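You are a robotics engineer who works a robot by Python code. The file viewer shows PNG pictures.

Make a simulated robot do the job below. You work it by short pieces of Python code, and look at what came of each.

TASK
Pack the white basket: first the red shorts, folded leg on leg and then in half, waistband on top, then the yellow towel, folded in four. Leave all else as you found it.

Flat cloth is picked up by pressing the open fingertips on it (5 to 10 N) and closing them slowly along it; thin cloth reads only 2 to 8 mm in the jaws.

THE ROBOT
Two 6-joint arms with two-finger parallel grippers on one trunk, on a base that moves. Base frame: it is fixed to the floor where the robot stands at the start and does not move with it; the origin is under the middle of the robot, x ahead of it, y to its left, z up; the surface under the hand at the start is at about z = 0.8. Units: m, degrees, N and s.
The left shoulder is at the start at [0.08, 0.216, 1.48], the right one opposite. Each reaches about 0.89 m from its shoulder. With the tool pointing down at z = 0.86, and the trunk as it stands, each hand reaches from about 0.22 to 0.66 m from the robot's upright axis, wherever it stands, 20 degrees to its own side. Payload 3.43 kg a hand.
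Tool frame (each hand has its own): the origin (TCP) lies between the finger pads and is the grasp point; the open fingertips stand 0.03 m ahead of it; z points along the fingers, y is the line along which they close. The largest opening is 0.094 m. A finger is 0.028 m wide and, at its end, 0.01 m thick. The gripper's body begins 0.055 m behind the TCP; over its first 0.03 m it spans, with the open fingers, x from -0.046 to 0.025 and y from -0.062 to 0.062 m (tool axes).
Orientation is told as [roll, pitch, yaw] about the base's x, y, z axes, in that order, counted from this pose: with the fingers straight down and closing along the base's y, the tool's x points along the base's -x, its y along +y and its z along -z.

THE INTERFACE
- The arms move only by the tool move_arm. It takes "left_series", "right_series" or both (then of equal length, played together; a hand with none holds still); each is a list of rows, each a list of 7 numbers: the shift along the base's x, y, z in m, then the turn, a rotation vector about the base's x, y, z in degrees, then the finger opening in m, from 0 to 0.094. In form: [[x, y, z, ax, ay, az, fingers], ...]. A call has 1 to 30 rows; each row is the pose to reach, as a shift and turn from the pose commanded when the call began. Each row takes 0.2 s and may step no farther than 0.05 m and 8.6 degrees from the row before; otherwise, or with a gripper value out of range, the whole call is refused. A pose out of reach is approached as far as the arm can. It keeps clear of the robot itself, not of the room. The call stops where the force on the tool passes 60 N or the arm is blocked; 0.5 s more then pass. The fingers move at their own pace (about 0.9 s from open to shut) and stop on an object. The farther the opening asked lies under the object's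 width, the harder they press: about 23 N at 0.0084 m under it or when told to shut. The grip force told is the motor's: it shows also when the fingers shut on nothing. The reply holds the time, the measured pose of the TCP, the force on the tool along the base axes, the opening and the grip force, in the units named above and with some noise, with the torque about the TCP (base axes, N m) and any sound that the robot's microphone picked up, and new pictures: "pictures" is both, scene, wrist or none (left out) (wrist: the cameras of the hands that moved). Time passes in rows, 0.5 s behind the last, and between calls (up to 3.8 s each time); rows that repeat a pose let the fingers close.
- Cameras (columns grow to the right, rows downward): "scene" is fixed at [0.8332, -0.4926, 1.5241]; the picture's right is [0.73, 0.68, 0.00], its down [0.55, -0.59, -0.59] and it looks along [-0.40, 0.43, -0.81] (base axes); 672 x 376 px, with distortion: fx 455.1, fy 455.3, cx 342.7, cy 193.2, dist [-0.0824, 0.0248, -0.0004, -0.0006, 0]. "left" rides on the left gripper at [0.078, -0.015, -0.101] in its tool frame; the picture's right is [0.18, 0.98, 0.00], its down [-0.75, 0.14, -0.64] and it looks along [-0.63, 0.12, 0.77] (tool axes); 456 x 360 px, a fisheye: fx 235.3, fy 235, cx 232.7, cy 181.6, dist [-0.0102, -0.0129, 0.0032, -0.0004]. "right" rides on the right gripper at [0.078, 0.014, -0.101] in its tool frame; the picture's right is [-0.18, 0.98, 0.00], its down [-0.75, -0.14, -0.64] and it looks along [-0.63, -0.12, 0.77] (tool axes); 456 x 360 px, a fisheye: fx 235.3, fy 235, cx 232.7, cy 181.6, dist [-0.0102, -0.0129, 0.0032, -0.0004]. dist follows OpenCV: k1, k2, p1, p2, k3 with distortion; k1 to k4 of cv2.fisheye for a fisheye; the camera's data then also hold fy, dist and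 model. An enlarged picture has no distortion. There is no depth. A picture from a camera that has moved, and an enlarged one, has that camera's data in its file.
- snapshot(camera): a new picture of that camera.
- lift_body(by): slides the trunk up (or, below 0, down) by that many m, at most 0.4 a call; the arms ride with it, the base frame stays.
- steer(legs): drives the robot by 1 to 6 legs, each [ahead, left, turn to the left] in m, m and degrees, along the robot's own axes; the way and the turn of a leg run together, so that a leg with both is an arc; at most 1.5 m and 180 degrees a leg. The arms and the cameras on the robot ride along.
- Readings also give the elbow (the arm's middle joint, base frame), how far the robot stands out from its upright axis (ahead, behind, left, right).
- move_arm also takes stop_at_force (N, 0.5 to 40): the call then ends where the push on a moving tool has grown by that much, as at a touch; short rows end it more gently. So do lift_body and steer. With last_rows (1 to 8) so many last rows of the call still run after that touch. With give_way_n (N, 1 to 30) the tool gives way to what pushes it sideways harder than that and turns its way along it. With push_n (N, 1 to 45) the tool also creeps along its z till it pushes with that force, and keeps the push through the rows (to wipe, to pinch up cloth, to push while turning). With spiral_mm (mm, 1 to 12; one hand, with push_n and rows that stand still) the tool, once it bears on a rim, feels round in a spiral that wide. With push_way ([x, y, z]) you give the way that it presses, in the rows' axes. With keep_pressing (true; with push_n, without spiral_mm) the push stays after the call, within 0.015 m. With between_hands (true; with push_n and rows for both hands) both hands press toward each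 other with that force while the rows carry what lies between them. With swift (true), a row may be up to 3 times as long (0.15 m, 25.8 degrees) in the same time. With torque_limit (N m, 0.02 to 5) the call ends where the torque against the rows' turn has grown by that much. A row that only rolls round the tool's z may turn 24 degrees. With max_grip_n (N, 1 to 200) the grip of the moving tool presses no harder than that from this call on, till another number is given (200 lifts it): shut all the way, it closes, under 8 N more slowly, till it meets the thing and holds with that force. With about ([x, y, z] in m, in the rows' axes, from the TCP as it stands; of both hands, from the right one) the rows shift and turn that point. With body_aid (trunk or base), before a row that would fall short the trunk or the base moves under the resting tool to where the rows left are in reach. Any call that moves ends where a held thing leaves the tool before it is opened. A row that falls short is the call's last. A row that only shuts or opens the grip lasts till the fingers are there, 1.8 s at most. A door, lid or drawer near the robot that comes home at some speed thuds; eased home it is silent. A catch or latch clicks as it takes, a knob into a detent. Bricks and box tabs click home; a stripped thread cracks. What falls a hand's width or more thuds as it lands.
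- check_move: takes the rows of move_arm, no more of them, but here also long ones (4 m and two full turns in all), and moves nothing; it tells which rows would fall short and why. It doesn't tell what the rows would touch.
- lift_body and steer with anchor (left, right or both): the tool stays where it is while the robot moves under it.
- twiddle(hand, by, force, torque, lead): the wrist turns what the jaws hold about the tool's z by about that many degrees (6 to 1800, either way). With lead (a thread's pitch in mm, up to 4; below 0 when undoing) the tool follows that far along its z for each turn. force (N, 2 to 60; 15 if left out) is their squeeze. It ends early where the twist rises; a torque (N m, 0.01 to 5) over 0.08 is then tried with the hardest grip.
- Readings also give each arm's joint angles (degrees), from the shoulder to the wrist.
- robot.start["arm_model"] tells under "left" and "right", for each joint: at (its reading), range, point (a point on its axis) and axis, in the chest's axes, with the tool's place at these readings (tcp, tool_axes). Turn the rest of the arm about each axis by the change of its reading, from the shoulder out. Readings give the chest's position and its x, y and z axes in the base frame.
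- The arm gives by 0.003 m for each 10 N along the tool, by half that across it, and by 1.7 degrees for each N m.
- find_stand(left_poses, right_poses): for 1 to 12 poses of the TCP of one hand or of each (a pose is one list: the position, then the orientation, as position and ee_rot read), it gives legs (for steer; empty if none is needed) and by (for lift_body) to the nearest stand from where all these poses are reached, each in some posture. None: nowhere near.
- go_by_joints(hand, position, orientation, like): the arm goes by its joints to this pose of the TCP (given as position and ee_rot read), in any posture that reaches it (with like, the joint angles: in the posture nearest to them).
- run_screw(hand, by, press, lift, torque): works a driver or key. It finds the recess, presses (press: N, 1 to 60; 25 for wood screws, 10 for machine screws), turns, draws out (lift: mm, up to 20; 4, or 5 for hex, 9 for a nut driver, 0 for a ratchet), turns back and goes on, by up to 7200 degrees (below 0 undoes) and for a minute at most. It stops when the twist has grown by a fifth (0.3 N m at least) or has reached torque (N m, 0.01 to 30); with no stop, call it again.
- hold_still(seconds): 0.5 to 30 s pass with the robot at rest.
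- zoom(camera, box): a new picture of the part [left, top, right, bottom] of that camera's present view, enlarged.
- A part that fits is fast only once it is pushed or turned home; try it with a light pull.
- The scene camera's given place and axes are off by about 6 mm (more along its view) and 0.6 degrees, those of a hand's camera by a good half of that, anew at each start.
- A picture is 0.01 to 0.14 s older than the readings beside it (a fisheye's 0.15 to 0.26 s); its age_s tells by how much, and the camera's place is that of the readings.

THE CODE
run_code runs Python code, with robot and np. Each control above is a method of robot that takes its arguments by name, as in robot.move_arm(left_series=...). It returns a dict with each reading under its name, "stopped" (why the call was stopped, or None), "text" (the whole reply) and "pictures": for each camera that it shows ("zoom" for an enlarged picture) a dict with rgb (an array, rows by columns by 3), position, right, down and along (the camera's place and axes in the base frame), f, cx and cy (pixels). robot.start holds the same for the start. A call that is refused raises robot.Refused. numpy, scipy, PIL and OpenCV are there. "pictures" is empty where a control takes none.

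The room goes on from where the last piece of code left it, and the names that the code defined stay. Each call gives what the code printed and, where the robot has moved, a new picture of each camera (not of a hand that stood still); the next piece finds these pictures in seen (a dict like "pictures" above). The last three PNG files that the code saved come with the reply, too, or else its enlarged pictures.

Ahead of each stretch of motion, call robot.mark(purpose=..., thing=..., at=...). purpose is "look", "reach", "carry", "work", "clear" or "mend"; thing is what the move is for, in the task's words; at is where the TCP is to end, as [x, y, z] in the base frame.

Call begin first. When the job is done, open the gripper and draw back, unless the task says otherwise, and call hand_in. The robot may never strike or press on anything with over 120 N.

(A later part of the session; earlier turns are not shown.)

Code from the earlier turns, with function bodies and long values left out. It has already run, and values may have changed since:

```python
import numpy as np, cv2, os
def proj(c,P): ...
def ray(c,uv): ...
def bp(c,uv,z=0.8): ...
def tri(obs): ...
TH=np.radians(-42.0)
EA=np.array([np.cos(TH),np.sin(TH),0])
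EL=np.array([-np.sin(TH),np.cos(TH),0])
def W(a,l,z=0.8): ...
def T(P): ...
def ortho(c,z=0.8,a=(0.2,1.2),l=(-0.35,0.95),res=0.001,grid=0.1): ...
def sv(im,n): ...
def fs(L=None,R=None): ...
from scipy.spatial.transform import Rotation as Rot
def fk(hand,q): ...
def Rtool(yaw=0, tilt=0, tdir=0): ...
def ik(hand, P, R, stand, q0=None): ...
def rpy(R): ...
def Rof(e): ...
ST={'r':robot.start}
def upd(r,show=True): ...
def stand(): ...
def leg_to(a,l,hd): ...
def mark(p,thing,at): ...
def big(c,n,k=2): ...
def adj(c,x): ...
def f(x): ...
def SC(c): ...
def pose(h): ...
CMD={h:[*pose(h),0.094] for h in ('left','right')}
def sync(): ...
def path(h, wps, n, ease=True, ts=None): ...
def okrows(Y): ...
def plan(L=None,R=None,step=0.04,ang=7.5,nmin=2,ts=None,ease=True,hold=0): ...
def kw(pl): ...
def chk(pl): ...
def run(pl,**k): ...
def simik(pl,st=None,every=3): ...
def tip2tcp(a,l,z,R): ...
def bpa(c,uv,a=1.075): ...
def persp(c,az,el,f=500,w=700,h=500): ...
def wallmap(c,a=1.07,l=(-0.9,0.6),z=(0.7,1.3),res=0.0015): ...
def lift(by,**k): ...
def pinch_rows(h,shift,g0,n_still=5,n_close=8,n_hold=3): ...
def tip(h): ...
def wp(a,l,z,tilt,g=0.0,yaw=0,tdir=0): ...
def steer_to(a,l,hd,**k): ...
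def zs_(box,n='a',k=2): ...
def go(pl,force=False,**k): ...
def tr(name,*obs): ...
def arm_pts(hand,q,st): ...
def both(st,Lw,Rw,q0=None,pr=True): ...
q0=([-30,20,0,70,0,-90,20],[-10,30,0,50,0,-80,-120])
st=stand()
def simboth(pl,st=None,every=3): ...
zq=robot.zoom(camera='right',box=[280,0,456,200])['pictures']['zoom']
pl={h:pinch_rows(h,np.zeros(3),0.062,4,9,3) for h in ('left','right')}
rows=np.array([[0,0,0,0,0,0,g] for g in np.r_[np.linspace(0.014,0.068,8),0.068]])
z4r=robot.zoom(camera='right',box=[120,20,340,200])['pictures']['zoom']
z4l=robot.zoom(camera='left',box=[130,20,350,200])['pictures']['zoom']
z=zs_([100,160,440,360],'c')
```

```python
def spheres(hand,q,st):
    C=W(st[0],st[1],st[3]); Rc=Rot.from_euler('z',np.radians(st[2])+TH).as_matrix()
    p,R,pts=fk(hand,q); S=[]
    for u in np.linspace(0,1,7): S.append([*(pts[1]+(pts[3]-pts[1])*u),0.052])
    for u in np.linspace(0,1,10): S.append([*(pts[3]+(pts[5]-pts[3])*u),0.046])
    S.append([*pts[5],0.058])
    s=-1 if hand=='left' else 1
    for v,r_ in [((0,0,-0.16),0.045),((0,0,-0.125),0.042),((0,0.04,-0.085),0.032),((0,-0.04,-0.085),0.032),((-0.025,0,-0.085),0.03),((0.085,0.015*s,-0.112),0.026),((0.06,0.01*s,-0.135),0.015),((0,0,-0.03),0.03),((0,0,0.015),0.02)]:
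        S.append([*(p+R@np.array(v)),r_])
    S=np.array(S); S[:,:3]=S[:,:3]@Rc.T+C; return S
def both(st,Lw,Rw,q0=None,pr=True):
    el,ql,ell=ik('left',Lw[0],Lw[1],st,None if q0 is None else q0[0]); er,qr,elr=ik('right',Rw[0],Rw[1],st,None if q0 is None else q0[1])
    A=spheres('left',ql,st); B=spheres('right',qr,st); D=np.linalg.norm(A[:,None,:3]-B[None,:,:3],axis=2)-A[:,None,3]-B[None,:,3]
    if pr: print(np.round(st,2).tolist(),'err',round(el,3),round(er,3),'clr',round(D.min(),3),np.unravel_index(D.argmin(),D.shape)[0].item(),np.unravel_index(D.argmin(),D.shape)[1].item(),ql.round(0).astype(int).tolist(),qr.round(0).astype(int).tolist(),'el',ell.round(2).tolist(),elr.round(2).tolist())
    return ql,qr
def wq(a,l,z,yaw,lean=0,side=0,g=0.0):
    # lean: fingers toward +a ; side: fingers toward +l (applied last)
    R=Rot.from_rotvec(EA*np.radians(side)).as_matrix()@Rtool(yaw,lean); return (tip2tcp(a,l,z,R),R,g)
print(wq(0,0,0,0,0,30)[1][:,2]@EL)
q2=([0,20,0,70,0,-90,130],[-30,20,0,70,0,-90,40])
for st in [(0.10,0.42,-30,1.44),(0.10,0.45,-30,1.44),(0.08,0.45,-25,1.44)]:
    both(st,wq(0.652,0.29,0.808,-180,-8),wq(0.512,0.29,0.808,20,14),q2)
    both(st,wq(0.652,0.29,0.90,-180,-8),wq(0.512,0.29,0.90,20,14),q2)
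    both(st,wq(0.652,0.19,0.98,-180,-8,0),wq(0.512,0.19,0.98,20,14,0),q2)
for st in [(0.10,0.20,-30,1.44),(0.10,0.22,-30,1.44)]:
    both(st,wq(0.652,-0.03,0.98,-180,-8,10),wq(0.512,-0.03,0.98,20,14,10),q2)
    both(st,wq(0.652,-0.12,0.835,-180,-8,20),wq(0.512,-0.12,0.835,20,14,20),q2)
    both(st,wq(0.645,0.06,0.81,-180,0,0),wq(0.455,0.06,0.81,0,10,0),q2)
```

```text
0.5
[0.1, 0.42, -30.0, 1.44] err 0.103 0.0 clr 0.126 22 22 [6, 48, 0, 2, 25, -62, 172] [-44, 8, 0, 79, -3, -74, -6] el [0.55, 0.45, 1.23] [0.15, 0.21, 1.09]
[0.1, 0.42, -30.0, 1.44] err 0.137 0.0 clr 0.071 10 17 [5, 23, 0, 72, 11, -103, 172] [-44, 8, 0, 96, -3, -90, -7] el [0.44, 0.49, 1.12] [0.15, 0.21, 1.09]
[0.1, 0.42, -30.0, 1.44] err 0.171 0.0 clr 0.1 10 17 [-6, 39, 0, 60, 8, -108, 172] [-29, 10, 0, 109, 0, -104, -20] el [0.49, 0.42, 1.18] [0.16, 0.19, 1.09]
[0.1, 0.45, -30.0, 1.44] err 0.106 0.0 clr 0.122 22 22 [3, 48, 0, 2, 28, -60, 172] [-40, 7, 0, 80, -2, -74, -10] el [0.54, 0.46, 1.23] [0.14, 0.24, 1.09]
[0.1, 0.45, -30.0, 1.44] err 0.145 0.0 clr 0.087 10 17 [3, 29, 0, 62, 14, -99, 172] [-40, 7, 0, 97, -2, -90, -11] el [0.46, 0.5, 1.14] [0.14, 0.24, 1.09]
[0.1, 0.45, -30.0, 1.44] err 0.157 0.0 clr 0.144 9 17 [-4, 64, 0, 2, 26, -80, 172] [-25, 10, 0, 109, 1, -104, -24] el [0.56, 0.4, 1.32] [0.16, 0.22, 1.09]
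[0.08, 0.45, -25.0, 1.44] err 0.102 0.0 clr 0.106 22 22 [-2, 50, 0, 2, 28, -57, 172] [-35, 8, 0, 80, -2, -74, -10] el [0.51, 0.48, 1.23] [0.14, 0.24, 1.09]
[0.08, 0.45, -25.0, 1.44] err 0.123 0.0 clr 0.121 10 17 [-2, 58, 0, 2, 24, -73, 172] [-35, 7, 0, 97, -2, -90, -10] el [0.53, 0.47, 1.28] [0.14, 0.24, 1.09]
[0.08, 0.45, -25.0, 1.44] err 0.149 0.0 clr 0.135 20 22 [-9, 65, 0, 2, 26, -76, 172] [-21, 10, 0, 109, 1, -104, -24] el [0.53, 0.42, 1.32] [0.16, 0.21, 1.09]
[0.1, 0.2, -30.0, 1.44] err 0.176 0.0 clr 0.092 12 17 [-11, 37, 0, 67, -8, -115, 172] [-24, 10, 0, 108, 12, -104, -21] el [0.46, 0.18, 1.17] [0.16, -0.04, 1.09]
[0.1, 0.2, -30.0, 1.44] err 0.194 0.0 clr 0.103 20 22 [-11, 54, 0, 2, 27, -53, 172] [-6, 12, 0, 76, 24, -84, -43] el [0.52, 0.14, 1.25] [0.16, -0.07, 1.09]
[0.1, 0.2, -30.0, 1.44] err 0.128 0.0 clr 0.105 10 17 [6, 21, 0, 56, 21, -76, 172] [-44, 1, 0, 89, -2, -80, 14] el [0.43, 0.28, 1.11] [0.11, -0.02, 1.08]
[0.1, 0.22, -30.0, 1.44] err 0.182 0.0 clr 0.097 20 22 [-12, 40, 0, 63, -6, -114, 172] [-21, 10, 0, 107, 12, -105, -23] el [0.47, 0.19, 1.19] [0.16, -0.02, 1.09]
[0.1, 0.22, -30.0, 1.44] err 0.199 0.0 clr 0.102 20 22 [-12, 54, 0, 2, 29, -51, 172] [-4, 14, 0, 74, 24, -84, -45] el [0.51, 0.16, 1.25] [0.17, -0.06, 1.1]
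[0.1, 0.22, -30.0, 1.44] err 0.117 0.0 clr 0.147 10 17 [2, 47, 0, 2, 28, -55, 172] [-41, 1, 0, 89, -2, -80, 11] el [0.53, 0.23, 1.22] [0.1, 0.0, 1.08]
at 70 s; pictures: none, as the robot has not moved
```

```python
q2=([0,20,0,70,0,-90,-140],[-30,20,0,70,0,-90,0])
for st in [(0.10,0.42,-30,1.44),(0.10,0.46,-30,1.44)]:
    both(st,wq(0.652,0.29,0.808,-180,-8),wq(0.512,0.29,0.808,20,14),q2)
    both(st,wq(0.652,0.29,0.90,-180,-8),wq(0.512,0.29,0.90,20,14),q2)
    both(st,wq(0.652,0.19,0.98,-180,-8,0),wq(0.512,0.19,0.98,20,14,0),q2)
for st in [(0.10,0.20,-30,1.44),(0.10,0.24,-30,1.44)]:
    both(st,wq(0.652,-0.03,0.98,-180,-8,10),wq(0.512,-0.03,0.98,20,14,10),q2)
    both(st,wq(0.652,-0.12,0.835,-180,-8,20),wq(0.512,-0.12,0.835,20,14,20),q2)
    both(st,wq(0.645,0.06,0.81,-180,0,0),wq(0.455,0.06,0.81,0,10,0),q2)
def rebase(w,stA,stB):
    # pose w as wanted at stand stB -> same body-relative pose at stand stA
    Rz=Rot.from_euler('z',np.radians(stA[2]-stB[2])).as_matrix()
    return (Rz@(w[0]-W(stB[0],stB[1],stB[3]))+W(stA[0],stA[1],stA[3]),Rz@w[1],w[2])
stW=(0.10,0.45,-30,stand()[3])
Lh=rebase(wq(0.655,0.288,0.90,-180,-6,0,0.07),stand(),stW); Rh=rebase(wq(0.505,0.288,0.90,20,14,0,0.07),stand(),stW)
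print(T(Lh[0]),T(Rh[0]),rpy(Lh[1]),rpy(Rh[1]))
pl=plan([wq(0.457,0.10,0.86,-8,18,0,0.07),wq(0.46,0.27,0.90,-70,6,0,0.07),Lh],[wq(0.646,0.082,0.86,172,0,0,0.07),wq(0.55,0.10,0.90,118,4,0,0.07),Rh],ts=[0,0.15,0.55,1],ang=8)
chk(pl); simboth(pl,every=2)
```

```text
[0.1, 0.42, -30.0, 1.44] err 0.0 0.0 clr 0.036 11 17 [-4, 25, 0, 56, 4, -88, -146] [-44, 8, 0, 79, -3, -74, -6] el [0.43, 0.46, 1.13] [0.15, 0.21, 1.09]
[0.1, 0.42, -30.0, 1.44] err 0.0 0.0 clr 0.026 11 17 [-4, 23, 0, 76, 5, -106, -145] [-44, 8, 0, 96, -3, -90, -7] el [0.42, 0.47, 1.12] [0.15, 0.21, 1.09]
[0.1, 0.42, -30.0, 1.44] err 0.0 0.0 clr 0.053 11 17 [-13, 35, 0, 70, 6, -111, -135] [-29, 10, 0, 109, 0, -104, -20] el [0.45, 0.4, 1.17] [0.16, 0.19, 1.09]
[0.1, 0.46, -30.0, 1.44] err 0.0 0.0 clr 0.051 11 17 [-8, 30, 0, 47, 5, -84, -143] [-38, 7, 0, 81, -2, -74, -11] el [0.45, 0.48, 1.15] [0.14, 0.25, 1.09]
[0.1, 0.46, -30.0, 1.44] err 0.0 0.0 clr 0.037 11 17 [-8, 27, 0, 70, 5, -103, -141] [-38, 7, 0, 97, -2, -91, -12] el [0.43, 0.49, 1.13] [0.14, 0.24, 1.09]
[0.1, 0.46, -30.0, 1.44] err 0.0 0.0 clr 0.061 11 17 [-16, 41, 0, 60, 6, -106, -133] [-24, 10, 0, 108, 2, -104, -26] el [0.46, 0.42, 1.19] [0.16, 0.22, 1.09]
[0.1, 0.2, -30.0, 1.44] err 0.0 0.0 clr 0.061 11 17 [-16, 41, 0, 59, -1, -113, -134] [-24, 10, 0, 108, 12, -104, -21] el [0.46, 0.16, 1.19] [0.16, -0.04, 1.09]
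[0.1, 0.2, -30.0, 1.44] err 0.071 0.0 clr 0.05 22 22 [-23, 54, 0, 12, -5, -73, -124] [-6, 12, 0, 76, 24, -84, -43] el [0.46, 0.1, 1.25] [0.16, -0.07, 1.09]
[0.1, 0.2, -30.0, 1.44] err 0.0 0.0 clr 0.044 11 17 [-8, 19, 0, 66, 0, -85, -142] [-44, 1, 0, 89, -2, -80, 14] el [0.4, 0.25, 1.11] [0.11, -0.02, 1.08]
[0.1, 0.24, -30.0, 1.44] err 0.0 0.0 clr 0.068 12 17 [-18, 48, 0, 46, -1, -107, -131] [-18, 11, 0, 107, 13, -105, -26] el [0.47, 0.17, 1.22] [0.16, -0.01, 1.09]
[0.1, 0.24, -30.0, 1.44] err 0.092 0.0 clr 0.053 22 22 [-25, 54, 0, 12, -4, -70, -123] [-2, 15, 0, 72, 24, -84, -47] el [0.46, 0.13, 1.26] [0.18, -0.05, 1.1]
[0.1, 0.24, -30.0, 1.44] err 0.0 0.0 clr 0.057 11 17 [-12, 24, 0, 58, 0, -82, -138] [-38, 0, 0, 90, -1, -80, 8] el [0.41, 0.27, 1.13] [0.1, 0.02, 1.08]
[0.56304517 0.30806206 0.92983566] [0.44035674 0.20474881 0.92910887] [0.0, -5.999999999999996, 178.10000000000002] [-4.874117206783241, -13.140059098376822, 18.661705348777158]
30 rows: every row is in reach
[0.03, 0.07, 10.1, 1.44] err 0.0 0.0 clr 0.038 17 10 [-45, 3, 0, 88, -12, -75, 36] [-13, 35, 0, 42, 0, -77, -156] el [0.12, 0.27, 1.08] [0.37, -0.03, 1.16]
[0.03, 0.07, 10.1, 1.44] err 0.0 0.0 clr 0.029 17 9 [-44, 2, 0, 92, -11, -78, 31] [-13, 33, 0, 49, 0, -82, -153] el [0.12, 0.27, 1.08] [0.36, -0.04, 1.16]
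[0.03, 0.07, 10.1, 1.44] err 0.0 0.0 clr 0.026 17 10 [-43, 2, 0, 95, -10, -82, 25] [-13, 32, 0, 53, 0, -86, -149] el [0.11, 0.27, 1.08] [0.36, -0.04, 1.15]
[0.03, 0.07, 10.1, 1.44] err 0.0 0.0 clr 0.033 17 10 [-40, 1, 0, 98, -8, -85, 15] [-13, 31, 0, 58, 0, -89, -143] el [0.11, 0.28, 1.08] [0.35, -0.04, 1.15]
[0.03, 0.07, 10.1, 1.44] err 0.0 0.0 clr 0.053 17 11 [-34, 0, 0, 102, -6, -90, -2] [-14, 27, 0, 67, 0, -93, -133] el [0.11, 0.28, 1.08] [0.33, -0.05, 1.13]
[0.03, 0.07, 10.1, 1.44] err 0.0 0.0 clr 0.079 17 13 [-27, -1, 0, 105, -4, -94, -23] [-15, 22, 0, 76, 0, -96, -120] el [0.1, 0.29, 1.08] [0.3, -0.05, 1.12]
[0.03, 0.07, 10.1, 1.44] err 0.0 0.0 clr 0.092 22 22 [-20, -1, 0, 107, -2, -98, -45] [-17, 18, 0, 83, -1, -98, -104] el [0.11, 0.29, 1.08] [0.28, -0.06, 1.11]
[0.03, 0.07, 10.1, 1.44] err 0.0 0.0 clr 0.081 17 17 [-15, 2, 0, 105, -1, -100, -64] [-20, 15, 0, 88, -2, -99, -89] el [0.12, 0.29, 1.08] [0.26, -0.06, 1.1]
[0.03, 0.07, 10.1, 1.44] err 0.0 0.0 clr 0.07 17 17 [-12, 5, 0, 101, 1, -102, -80] [-23, 13, 0, 90, -2, -99, -75] el [0.14, 0.3, 1.08] [0.25, -0.06, 1.1]
[0.03, 0.07, 10.1, 1.44] err 0.0 0.0 clr 0.064 22 22 [-9, 9, 0, 97, 3, -103, -94] [-26, 12, 0, 92, -2, -99, -62] el [0.16, 0.3, 1.09] [0.24, -0.06, 1.09]
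[0.03, 0.07, 10.1, 1.44] err 0.0 0.0 clr 0.059 22 22 [-8, 12, 0, 92, 3, -103, -108] [-29, 10, 0, 94, -1, -97, -49] el [0.18, 0.3, 1.09] [0.23, -0.06, 1.09]
[0.03, 0.07, 10.1, 1.44] err 0.0 0.0 clr 0.058 22 22 [-7, 16, 0, 87, 4, -104, -119] [-31, 9, 0, 96, -1, -96, -38] el [0.21, 0.31, 1.1] [0.22, -0.06, 1.09]
[0.03, 0.07, 10.1, 1.44] err 0.0 0.0 clr 0.06 13 17 [-7, 19, 0, 82, 4, -103, -128] [-34, 8, 0, 97, -1, -94, -27] el [0.23, 0.31, 1.11] [0.21, -0.07, 1.09]
[0.03, 0.07, 10.1, 1.44] err 0.0 0.0 clr 0.048 12 17 [-7, 22, 0, 77, 4, -103, -136] [-37, 7, 0, 98, -2, -92, -18] el [0.24, 0.31, 1.12] [0.2, -0.07, 1.08]
[0.03, 0.07, 10.1, 1.44] err 0.0 0.0 clr 0.037 11 17 [-7, 25, 0, 72, 4, -102, -142] [-39, 6, 0, 98, -2, -91, -11] el [0.26, 0.31, 1.13] [0.2, -0.07, 1.08]
at 70 s; pictures: scene
```

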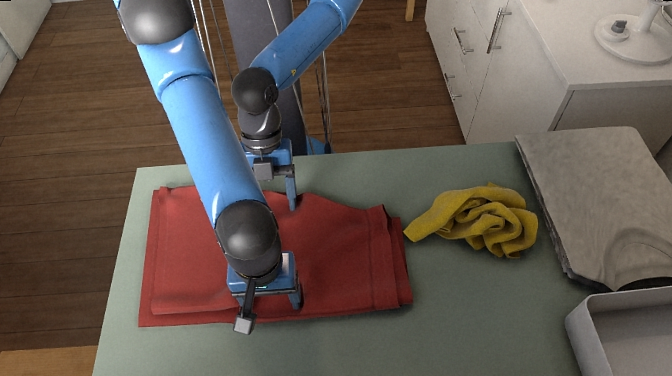

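```python
s=stand(); Rb=Rot.from_euler('z',-np.radians(s[2])).as_matrix()
pts=np.array([(400,425),(300,447),(235,495),(560,437),(625,475),(638,520),(630,555),(300,807),(370,785),(460,727),(292,440)])/2
for zb_ in (0.12,0.2,0.26):
    P=T(bp(zq,pts,zb_))-np.array([s[0],s[1],0]); P=P@Rb.T; print(zb_,P[:,:2].round(2).tolist(), np.hypot(P[:,0],P[:,1]).round(2))
print(ST['r']['stands out'])
print('cab',T(bp(zq,np.array([(240,882),(700,845)])/2,0.0)).round(3))
```

```text
0.12 [[-0.1, -0.24], [0.03, -0.28], [0.12, -0.26], [-0.28, -0.13], [-0.37, -0.05], [-0.4, 0.02], [-0.4, 0.07], [0.07, 0.39], [-0.07, 0.38], [-0.22, 0.29], [0.03, -0.29]] [0.26 0.28 0.29 0.31 0.37 0.4  0.41 0.4  0.38 0.37 0.29]
0.2 [[-0.06, -0.25], [0.05, -0.28], [0.13, -0.27], [-0.24, -0.15], [-0.31, -0.07], [-0.34, -0.01], [-0.34, 0.03], [0.09, 0.33], [-0.04, 0.32], [-0.18, 0.24], [0.06, -0.29]] [0.26 0.28 0.3  0.28 0.32 0.34 0.35 0.34 0.32 0.3  0.3 ]
0.26 [[-0.04, -0.25], [0.06, -0.28], [0.14, -0.27], [-0.2, -0.16], [-0.27, -0.09], [-0.3, -0.03], [-0.3, 0.01], [0.11, 0.28], [-0.02, 0.27], [-0.14, 0.2], [0.07, -0.3]] [0.26 0.29 0.31 0.26 0.28 0.3  0.3  0.3  0.27 0.24 0.3 ]
[0.71, 0.38, 0.35, 0.36]
cab [[ 0.142  0.831  0.   ]
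 [-0.947  0.85   0.   ]]
at 70 s; pictures: none, as the robot has not moved
```

```python
stW=(0.10,0.43,-30,stand()[3])
Lh=rebase(wq(0.655,0.288,0.895,-180,-6,0,0.07),stand(),stW); Rh=rebase(wq(0.503,0.288,0.895,20,15,0,0.07),stand(),stW)
pl=plan([wq(0.457,0.10,0.86,-8,18,0,0.07),wq(0.46,0.27,0.90,-70,6,0,0.07),Lh],[wq(0.646,0.082,0.86,172,0,0,0.07),wq(0.55,0.10,0.90,118,4,0,0.07),Rh],ts=[0,0.15,0.55,1],ang=8.3,ease=False)
mark('reach','red shorts, waistband',(0.652,0.288,0.835))
r=go(pl)
z=zs_([100,160,440,360],'c')
r=steer_to(*stW[:3])
z4r=robot.zoom(camera='right',box=[120,10,360,200])['pictures']['zoom']
z4l=robot.zoom(camera='left',box=[110,10,350,200])['pictures']['zoom']
big(z4r,'a'); big(z4l,'b')
```

```text
t=75.4 stopped=None
 left: T=[0.5505, 0.3245, 0.9215] rpy=[0.0, -5.9, 177.8] F=[0.1, -0.2, -1.0] w=0.0702 g=0.0 q=[-5.7, 23.0, 0.0, 74.4, 3.5, -102.2, -143.9] el=[0.25, 0.31, 1.12]
 right: T=[0.4248, 0.2173, 0.921] rpy=[-4.8, -14.4, 18.6] F=[-1.0, -0.3, -2.2] w=0.0699 g=0.1 q=[-42.1, 5.1, 0.0, 98.1, -2.7, -88.2, -8.1] el=[0.19, -0.07, 1.08]
 stand=[0.032, 0.072, 10.1, 1.44] ["left joints allow a turn about the tool's z of: [20.0, -310.0]", "right joints allow a turn about the tool's z of: [180.0, -160.0]"]
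leg [ 6.00e-03  3.71e-01 -4.01e+01]
t=78.2 stopped=None
 left: T=[0.6567, 0.2854, 0.9221] rpy=[-0.1, -5.8, 137.8] F=[0.7, -0.9, -1.0] w=0.0702 g=0.0 q=[-5.8, 22.9, 0.0, 74.7, 3.5, -102.3, -143.7] el=[0.42, 0.47, 1.12]
 right: T=[0.4926, 0.2842, 0.9214] rpy=[-4.7, -14.5, -21.4] F=[-0.5, 0.3, 1.5] w=0.0699 g=0.0 q=[-42.0, 5.1, 0.0, 98.1, -2.6, -88.3, -8.4] el=[0.13, 0.22, 1.08]
 stand=[0.1, 0.432, -30.2, 1.44] []
at 78 s; pictures: scene, right, left, c.png, a.png, b.png
```

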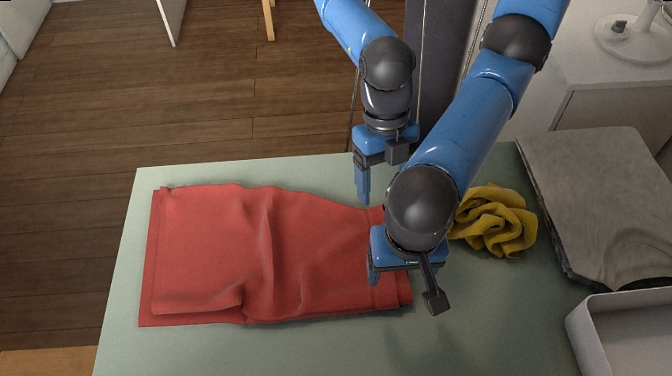

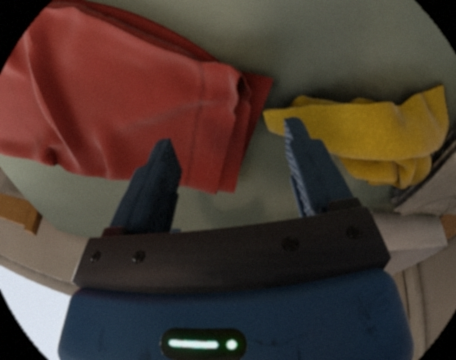

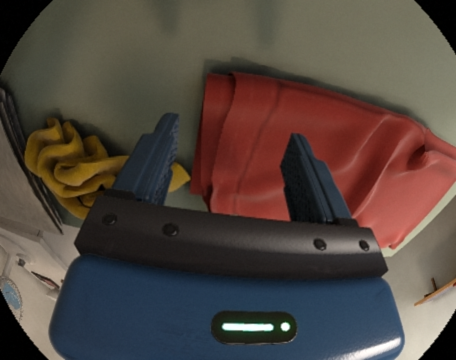

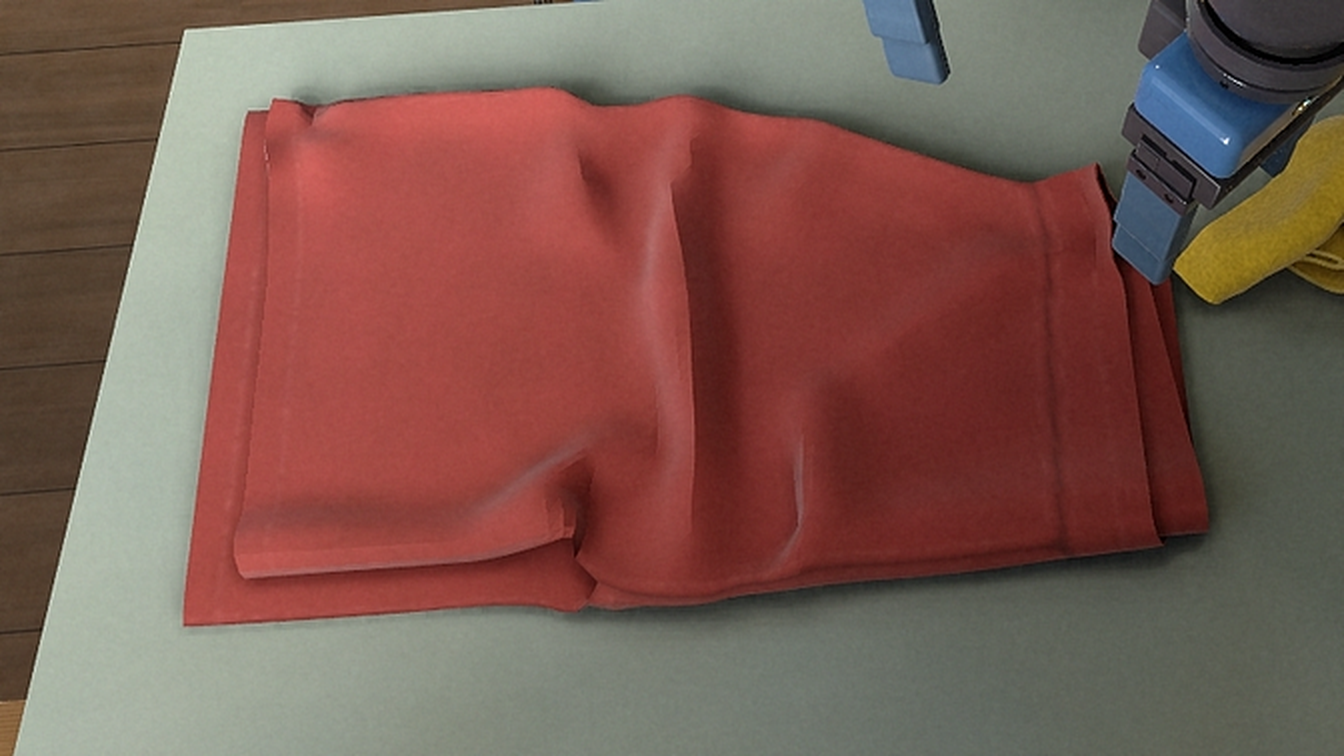

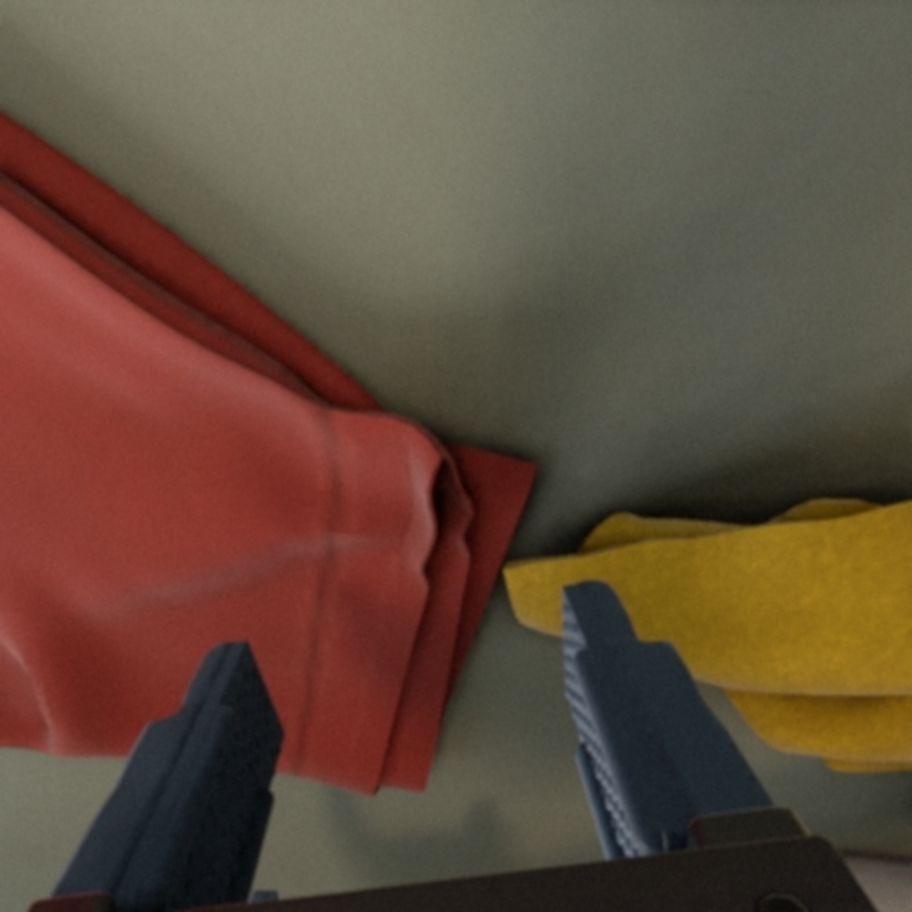

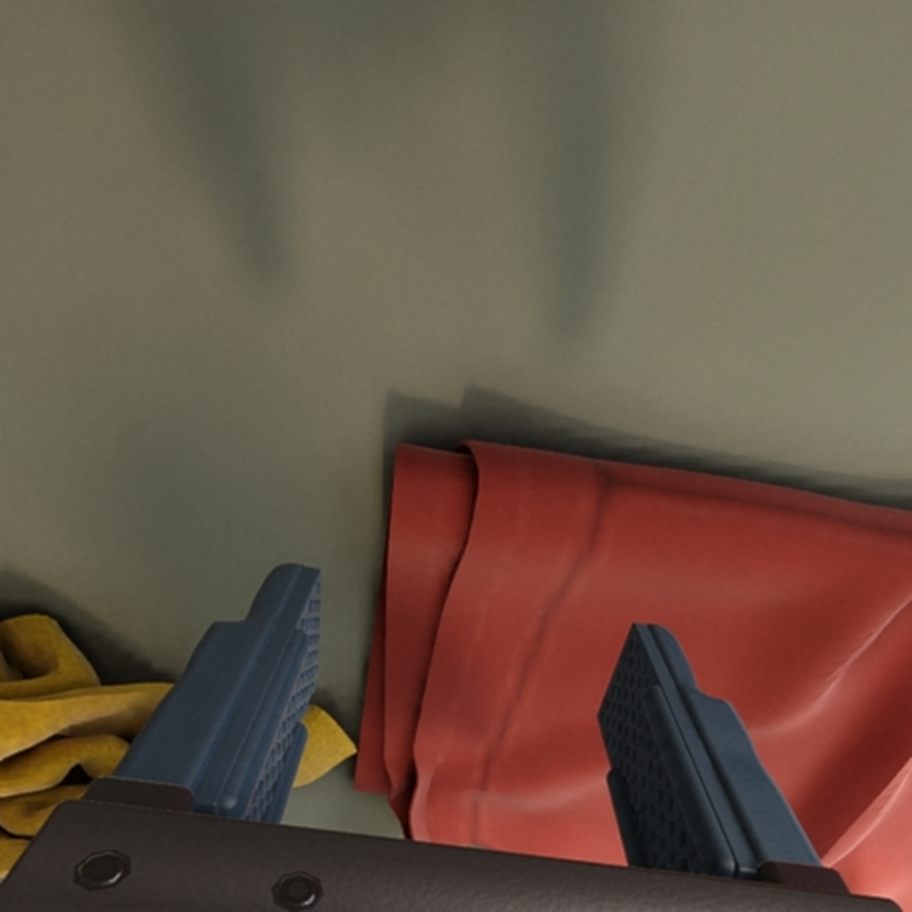

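```python
zW=z; ZTR=robot.zoom(camera='right',box=[255,50,456,210])['pictures']['zoom']; ZTL=robot.zoom(camera='left',box=[10,90,200,240])['pictures']['zoom']
a=ortho(z4r,z=0.805,a=(0.44,0.71),l=(0.2,0.4),res=0.0004,grid=0.02); b=ortho(z4l,z=0.805,a=(0.44,0.71),l=(0.2,0.4),res=0.0004,grid=0.02)
sv(np.hstack([a,b]),'a'); big(ZTR,'b'); big(ZTL,'c')
```

```text
at 78 s; pictures: a.png, b.png, c.png
```

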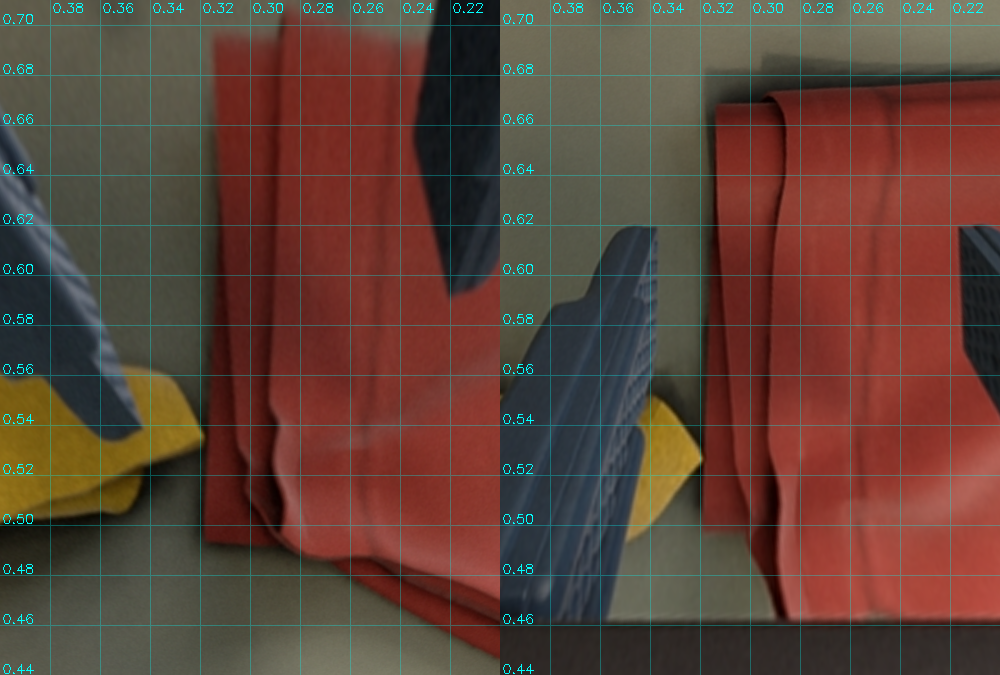

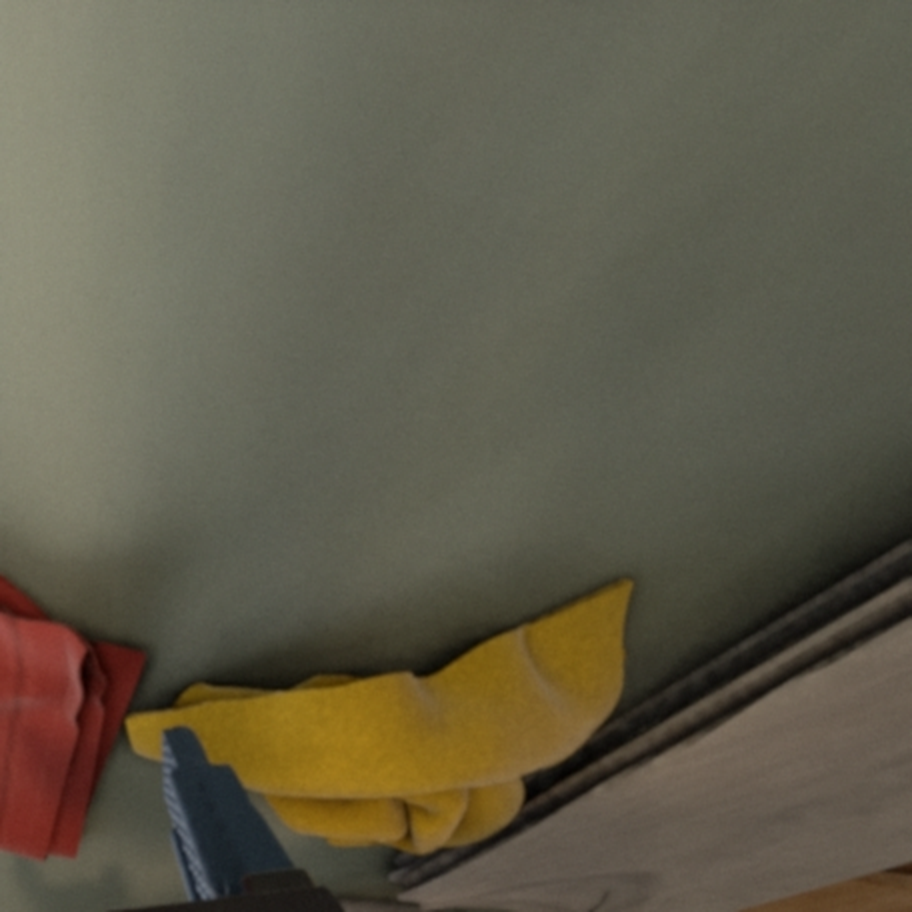

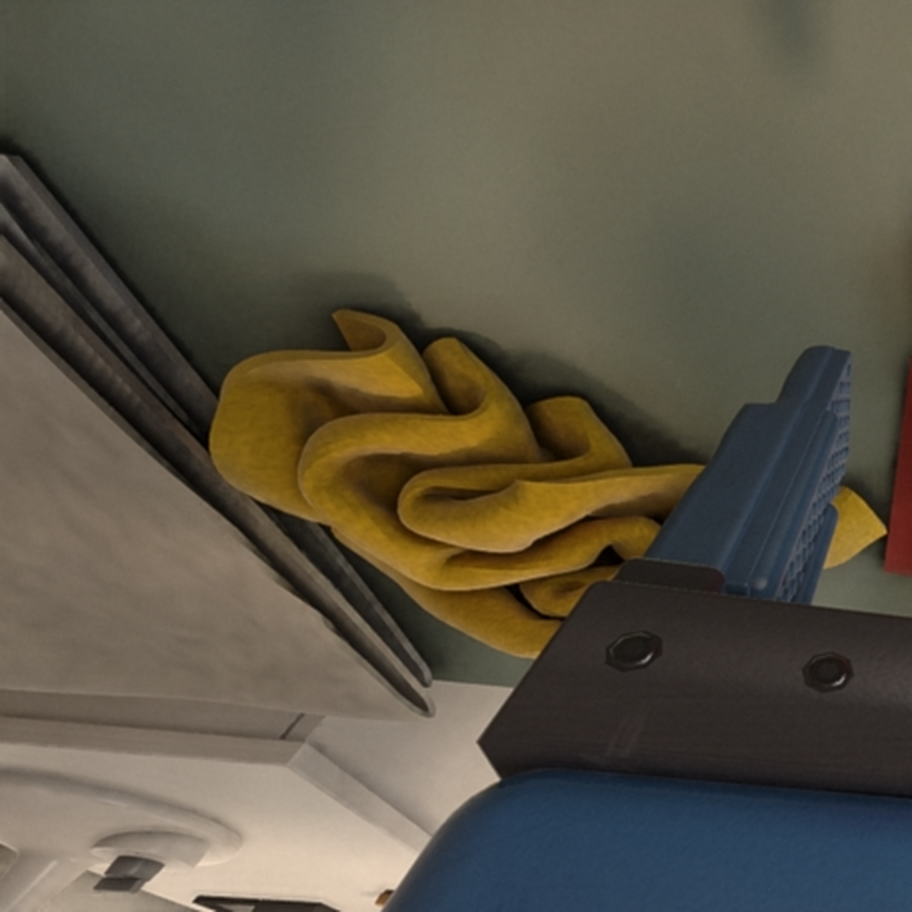

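```python
pl=plan([wq(0.650,0.287,0.810,-180,-6,0,0.07)],[wq(0.514,0.291,0.812,20,12,0,0.07)],step=0.022)
r=go(pl)
mark('work','red shorts, pinch waistband',(0.652,0.277,0.835))
pl={'left':pinch_rows('left',-0.011*EL,0.07,3,9,3),'right':pinch_rows('right',0.011*(0.342*EA-0.94*EL),0.07,3,9,3)}
r=run(pl,push_n=7,push_way=[0,0,-1])
def looks(lb=(130,30,340,200),rb=(130,30,330,200),sb=(100,160,440,360)):
    global z4r,z4l,z
    z4r=robot.zoom(camera='right',box=list(rb))['pictures']['zoom']; z4l=robot.zoom(camera='left',box=list(lb))['pictures']['zoom']
    z=zs_(list(sb),'c'); big(z4r,'a'); big(z4l,'b')
looks()
```

```text
t=79.5 stopped=None
 left: T=[0.6541, 0.2882, 0.84] rpy=[0.0, -5.9, 137.8] F=[1.3, -2.2, 0.9] w=0.0702 g=0.1 q=[-5.9, 24.1, 0.0, 58.0, 3.5, -86.8, -144.5] el=[0.42, 0.47, 1.12]
 right: T=[0.5086, 0.2925, 0.8411] rpy=[-4.5, -11.3, -21.5] F=[-2.6, 1.7, 0.0] w=0.0699 g=0.1 q=[-42.6, 9.7, 0.0, 78.3, -3.0, -76.3, -7.2] el=[0.16, 0.23, 1.09]
 stand=[0.098, 0.432, -29.8, 1.44] ["left joints allow a turn about the tool's z of: [20.0, -310.0]", "right joints allow a turn about the tool's z of: [180.0, -160.0]"]
t=82.7 stopped=None
 left: T=[0.6535, 0.2793, 0.8364] rpy=[-0.1, -5.9, 138.2] F=[2.6, 1.1, 7.9] w=0.0053 g=16.8 q=[-6.8, 25.7, 0.0, 54.5, 3.5, -85.0, -143.3] el=[0.43, 0.46, 1.13]
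 right: T=[0.5144, 0.2831, 0.8368] rpy=[-4.5, -11.7, -21.5] F=[0.2, -2.0, 6.6] w=0.0076 g=20.1 q=[-41.0, 10.4, 0.0, 76.4, -2.6, -74.7, -8.7] el=[0.16, 0.22, 1.09]
 stand=[0.098, 0.432, -29.8, 1.44] ["left joints allow a turn about the tool's z of: [20.0, -310.0]", "right joints allow a turn about the tool's z of: [180.0, -160.0]"]
 resync left 0.0048
 resync right 0.0059
at 83 s; pictures: scene, right, left, c.png, a.png, b.png
```

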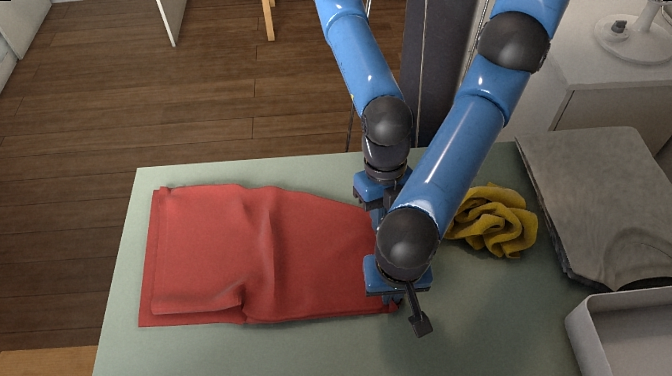

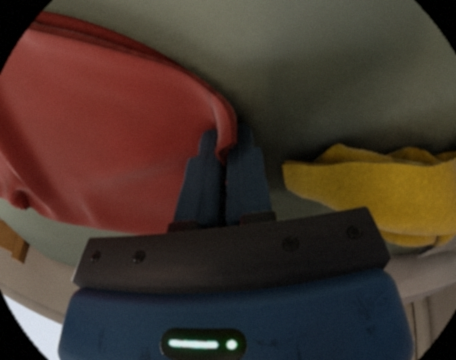

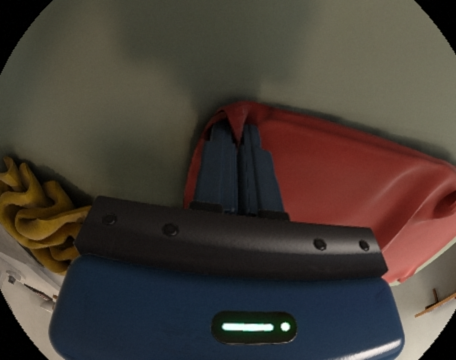

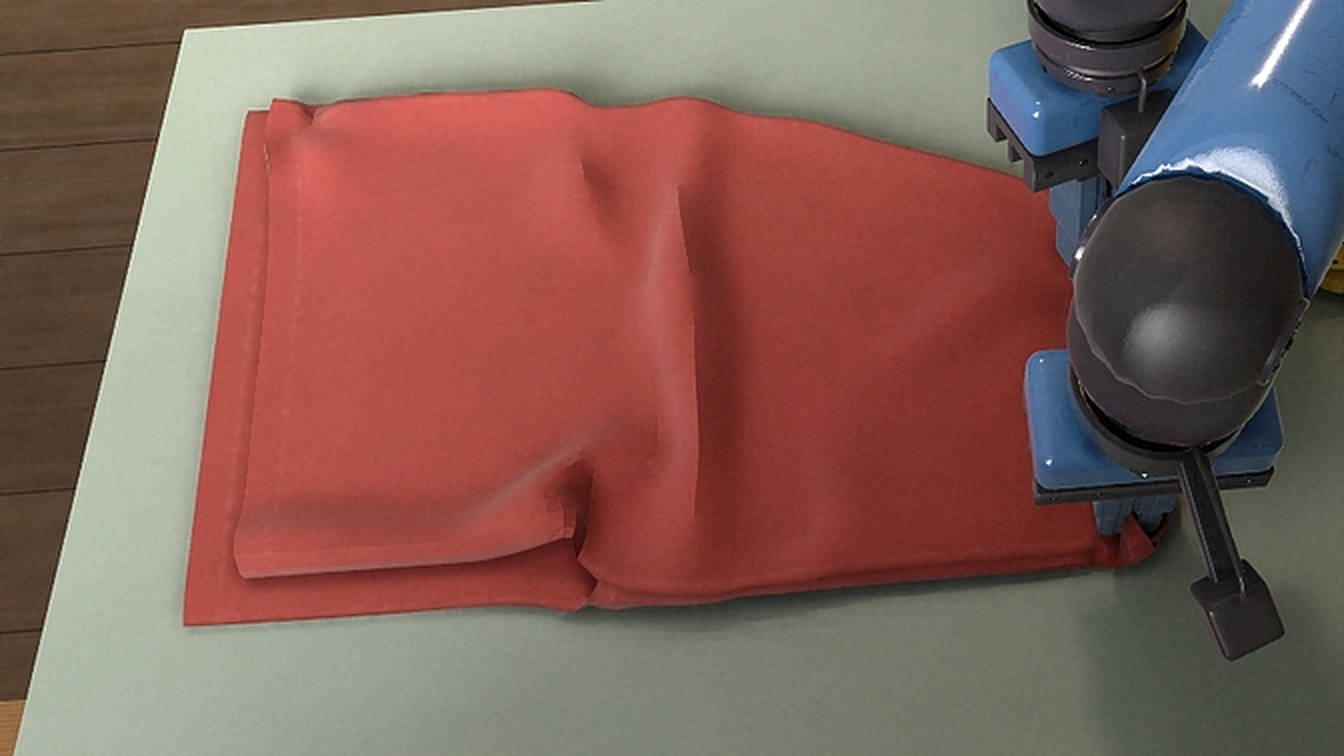

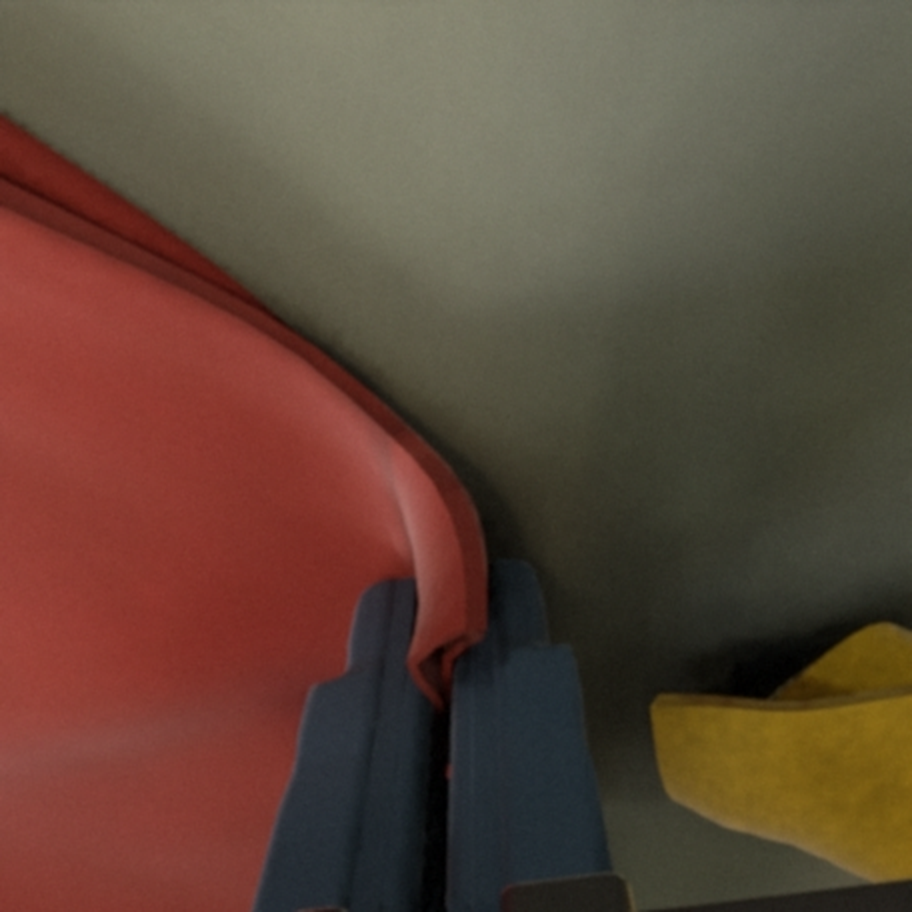

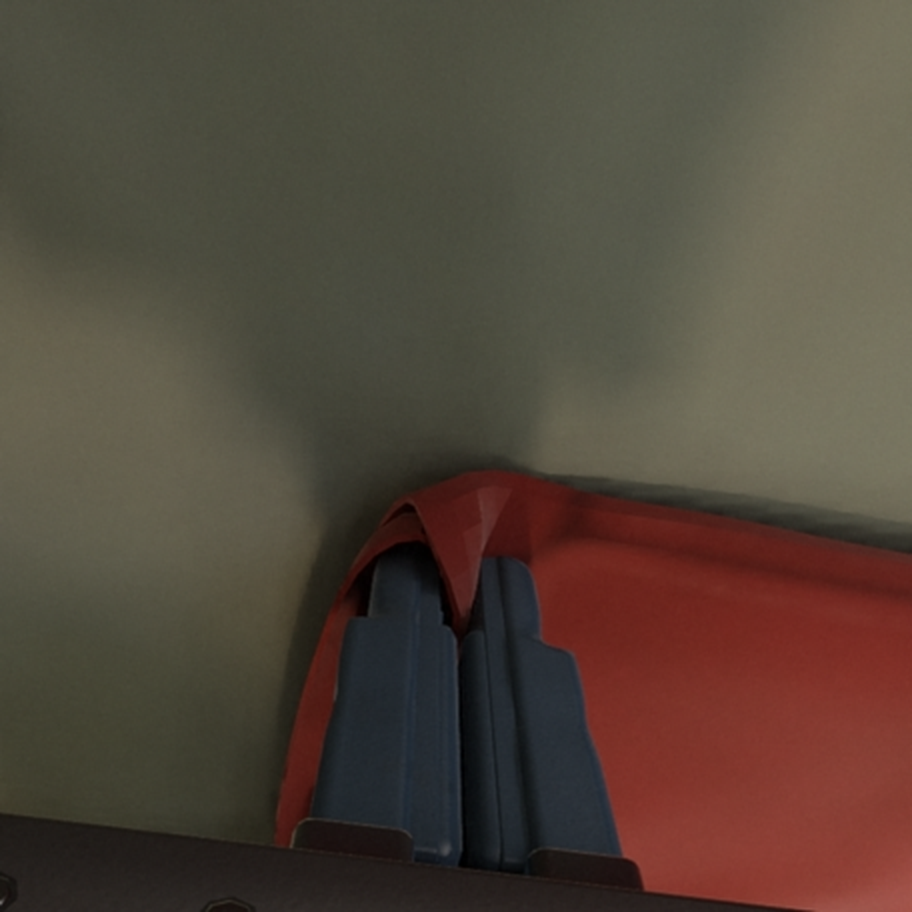

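```python
for h in CMD: CMD[h][2]=0.0
mark('work','red shorts, fold in half',(0.652,-0.116,0.86))
pl=plan([wq(0.651,0.268,0.86,-180,-5,0),wq(0.651,0.215,0.935,-180,-3,0)],[wq(0.517,0.27,0.86,14,13,0),wq(0.514,0.215,0.935,4,14,0)],step=0.025,ts=[0,0.4,1])
simboth(pl)
r=go(pl)
looks(lb=(100,10,370,220),rb=(90,10,360,220))
```

```text
[0.1, 0.43, -29.8, 1.44] err 0.0 0.0 clr 0.025 11 17 [-8, 25, 0, 64, 3, -93, -142] [-39, 9, 0, 87, -2, -83, -5] el [0.42, 0.46, 1.13] [0.15, 0.22, 1.09]
[0.1, 0.43, -29.8, 1.44] err 0.0 0.0 clr 0.033 12 17 [-11, 28, 0, 71, 3, -101, -139] [-35, 8, 0, 98, -1, -93, -3] el [0.43, 0.45, 1.14] [0.14, 0.21, 1.09]
[0.1, 0.43, -29.8, 1.44] err 0.0 0.0 clr 0.037 12 17 [-13, 30, 0, 71, 2, -103, -136] [-31, 8, 0, 102, 0, -96, -3] el [0.43, 0.43, 1.15] [0.15, 0.21, 1.09]
t=84.8 stopped=None
 left: T=[0.6499, 0.2131, 0.9608] rpy=[0.3, -3.8, 137.8] F=[-3.6, 3.9, -2.1] w=0.0051 g=15.8 q=[-13.1, 29.5, 0.0, 71.2, 2.9, -103.2, -136.3] el=[0.43, 0.43, 1.14]
 right: T=[0.5067, 0.2139, 0.9593] rpy=[-0.8, -14.0, -37.8] F=[3.7, -2.7, -0.3] w=0.0072 g=19.5 q=[-31.5, 7.6, 0.0, 102.2, -0.2, -95.7, -2.8] el=[0.15, 0.21, 1.09]
 stand=[0.098, 0.432, -29.8, 1.44] ["left joints allow a turn about the tool's z of: [30.0, -300.0]", "right joints allow a turn about the tool's z of: [170.0, -170.0]"]
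 resync left 0.0053
 resync right 0.0049
at 85 s; pictures: scene, right, left, c.png, a.png, b.png
```

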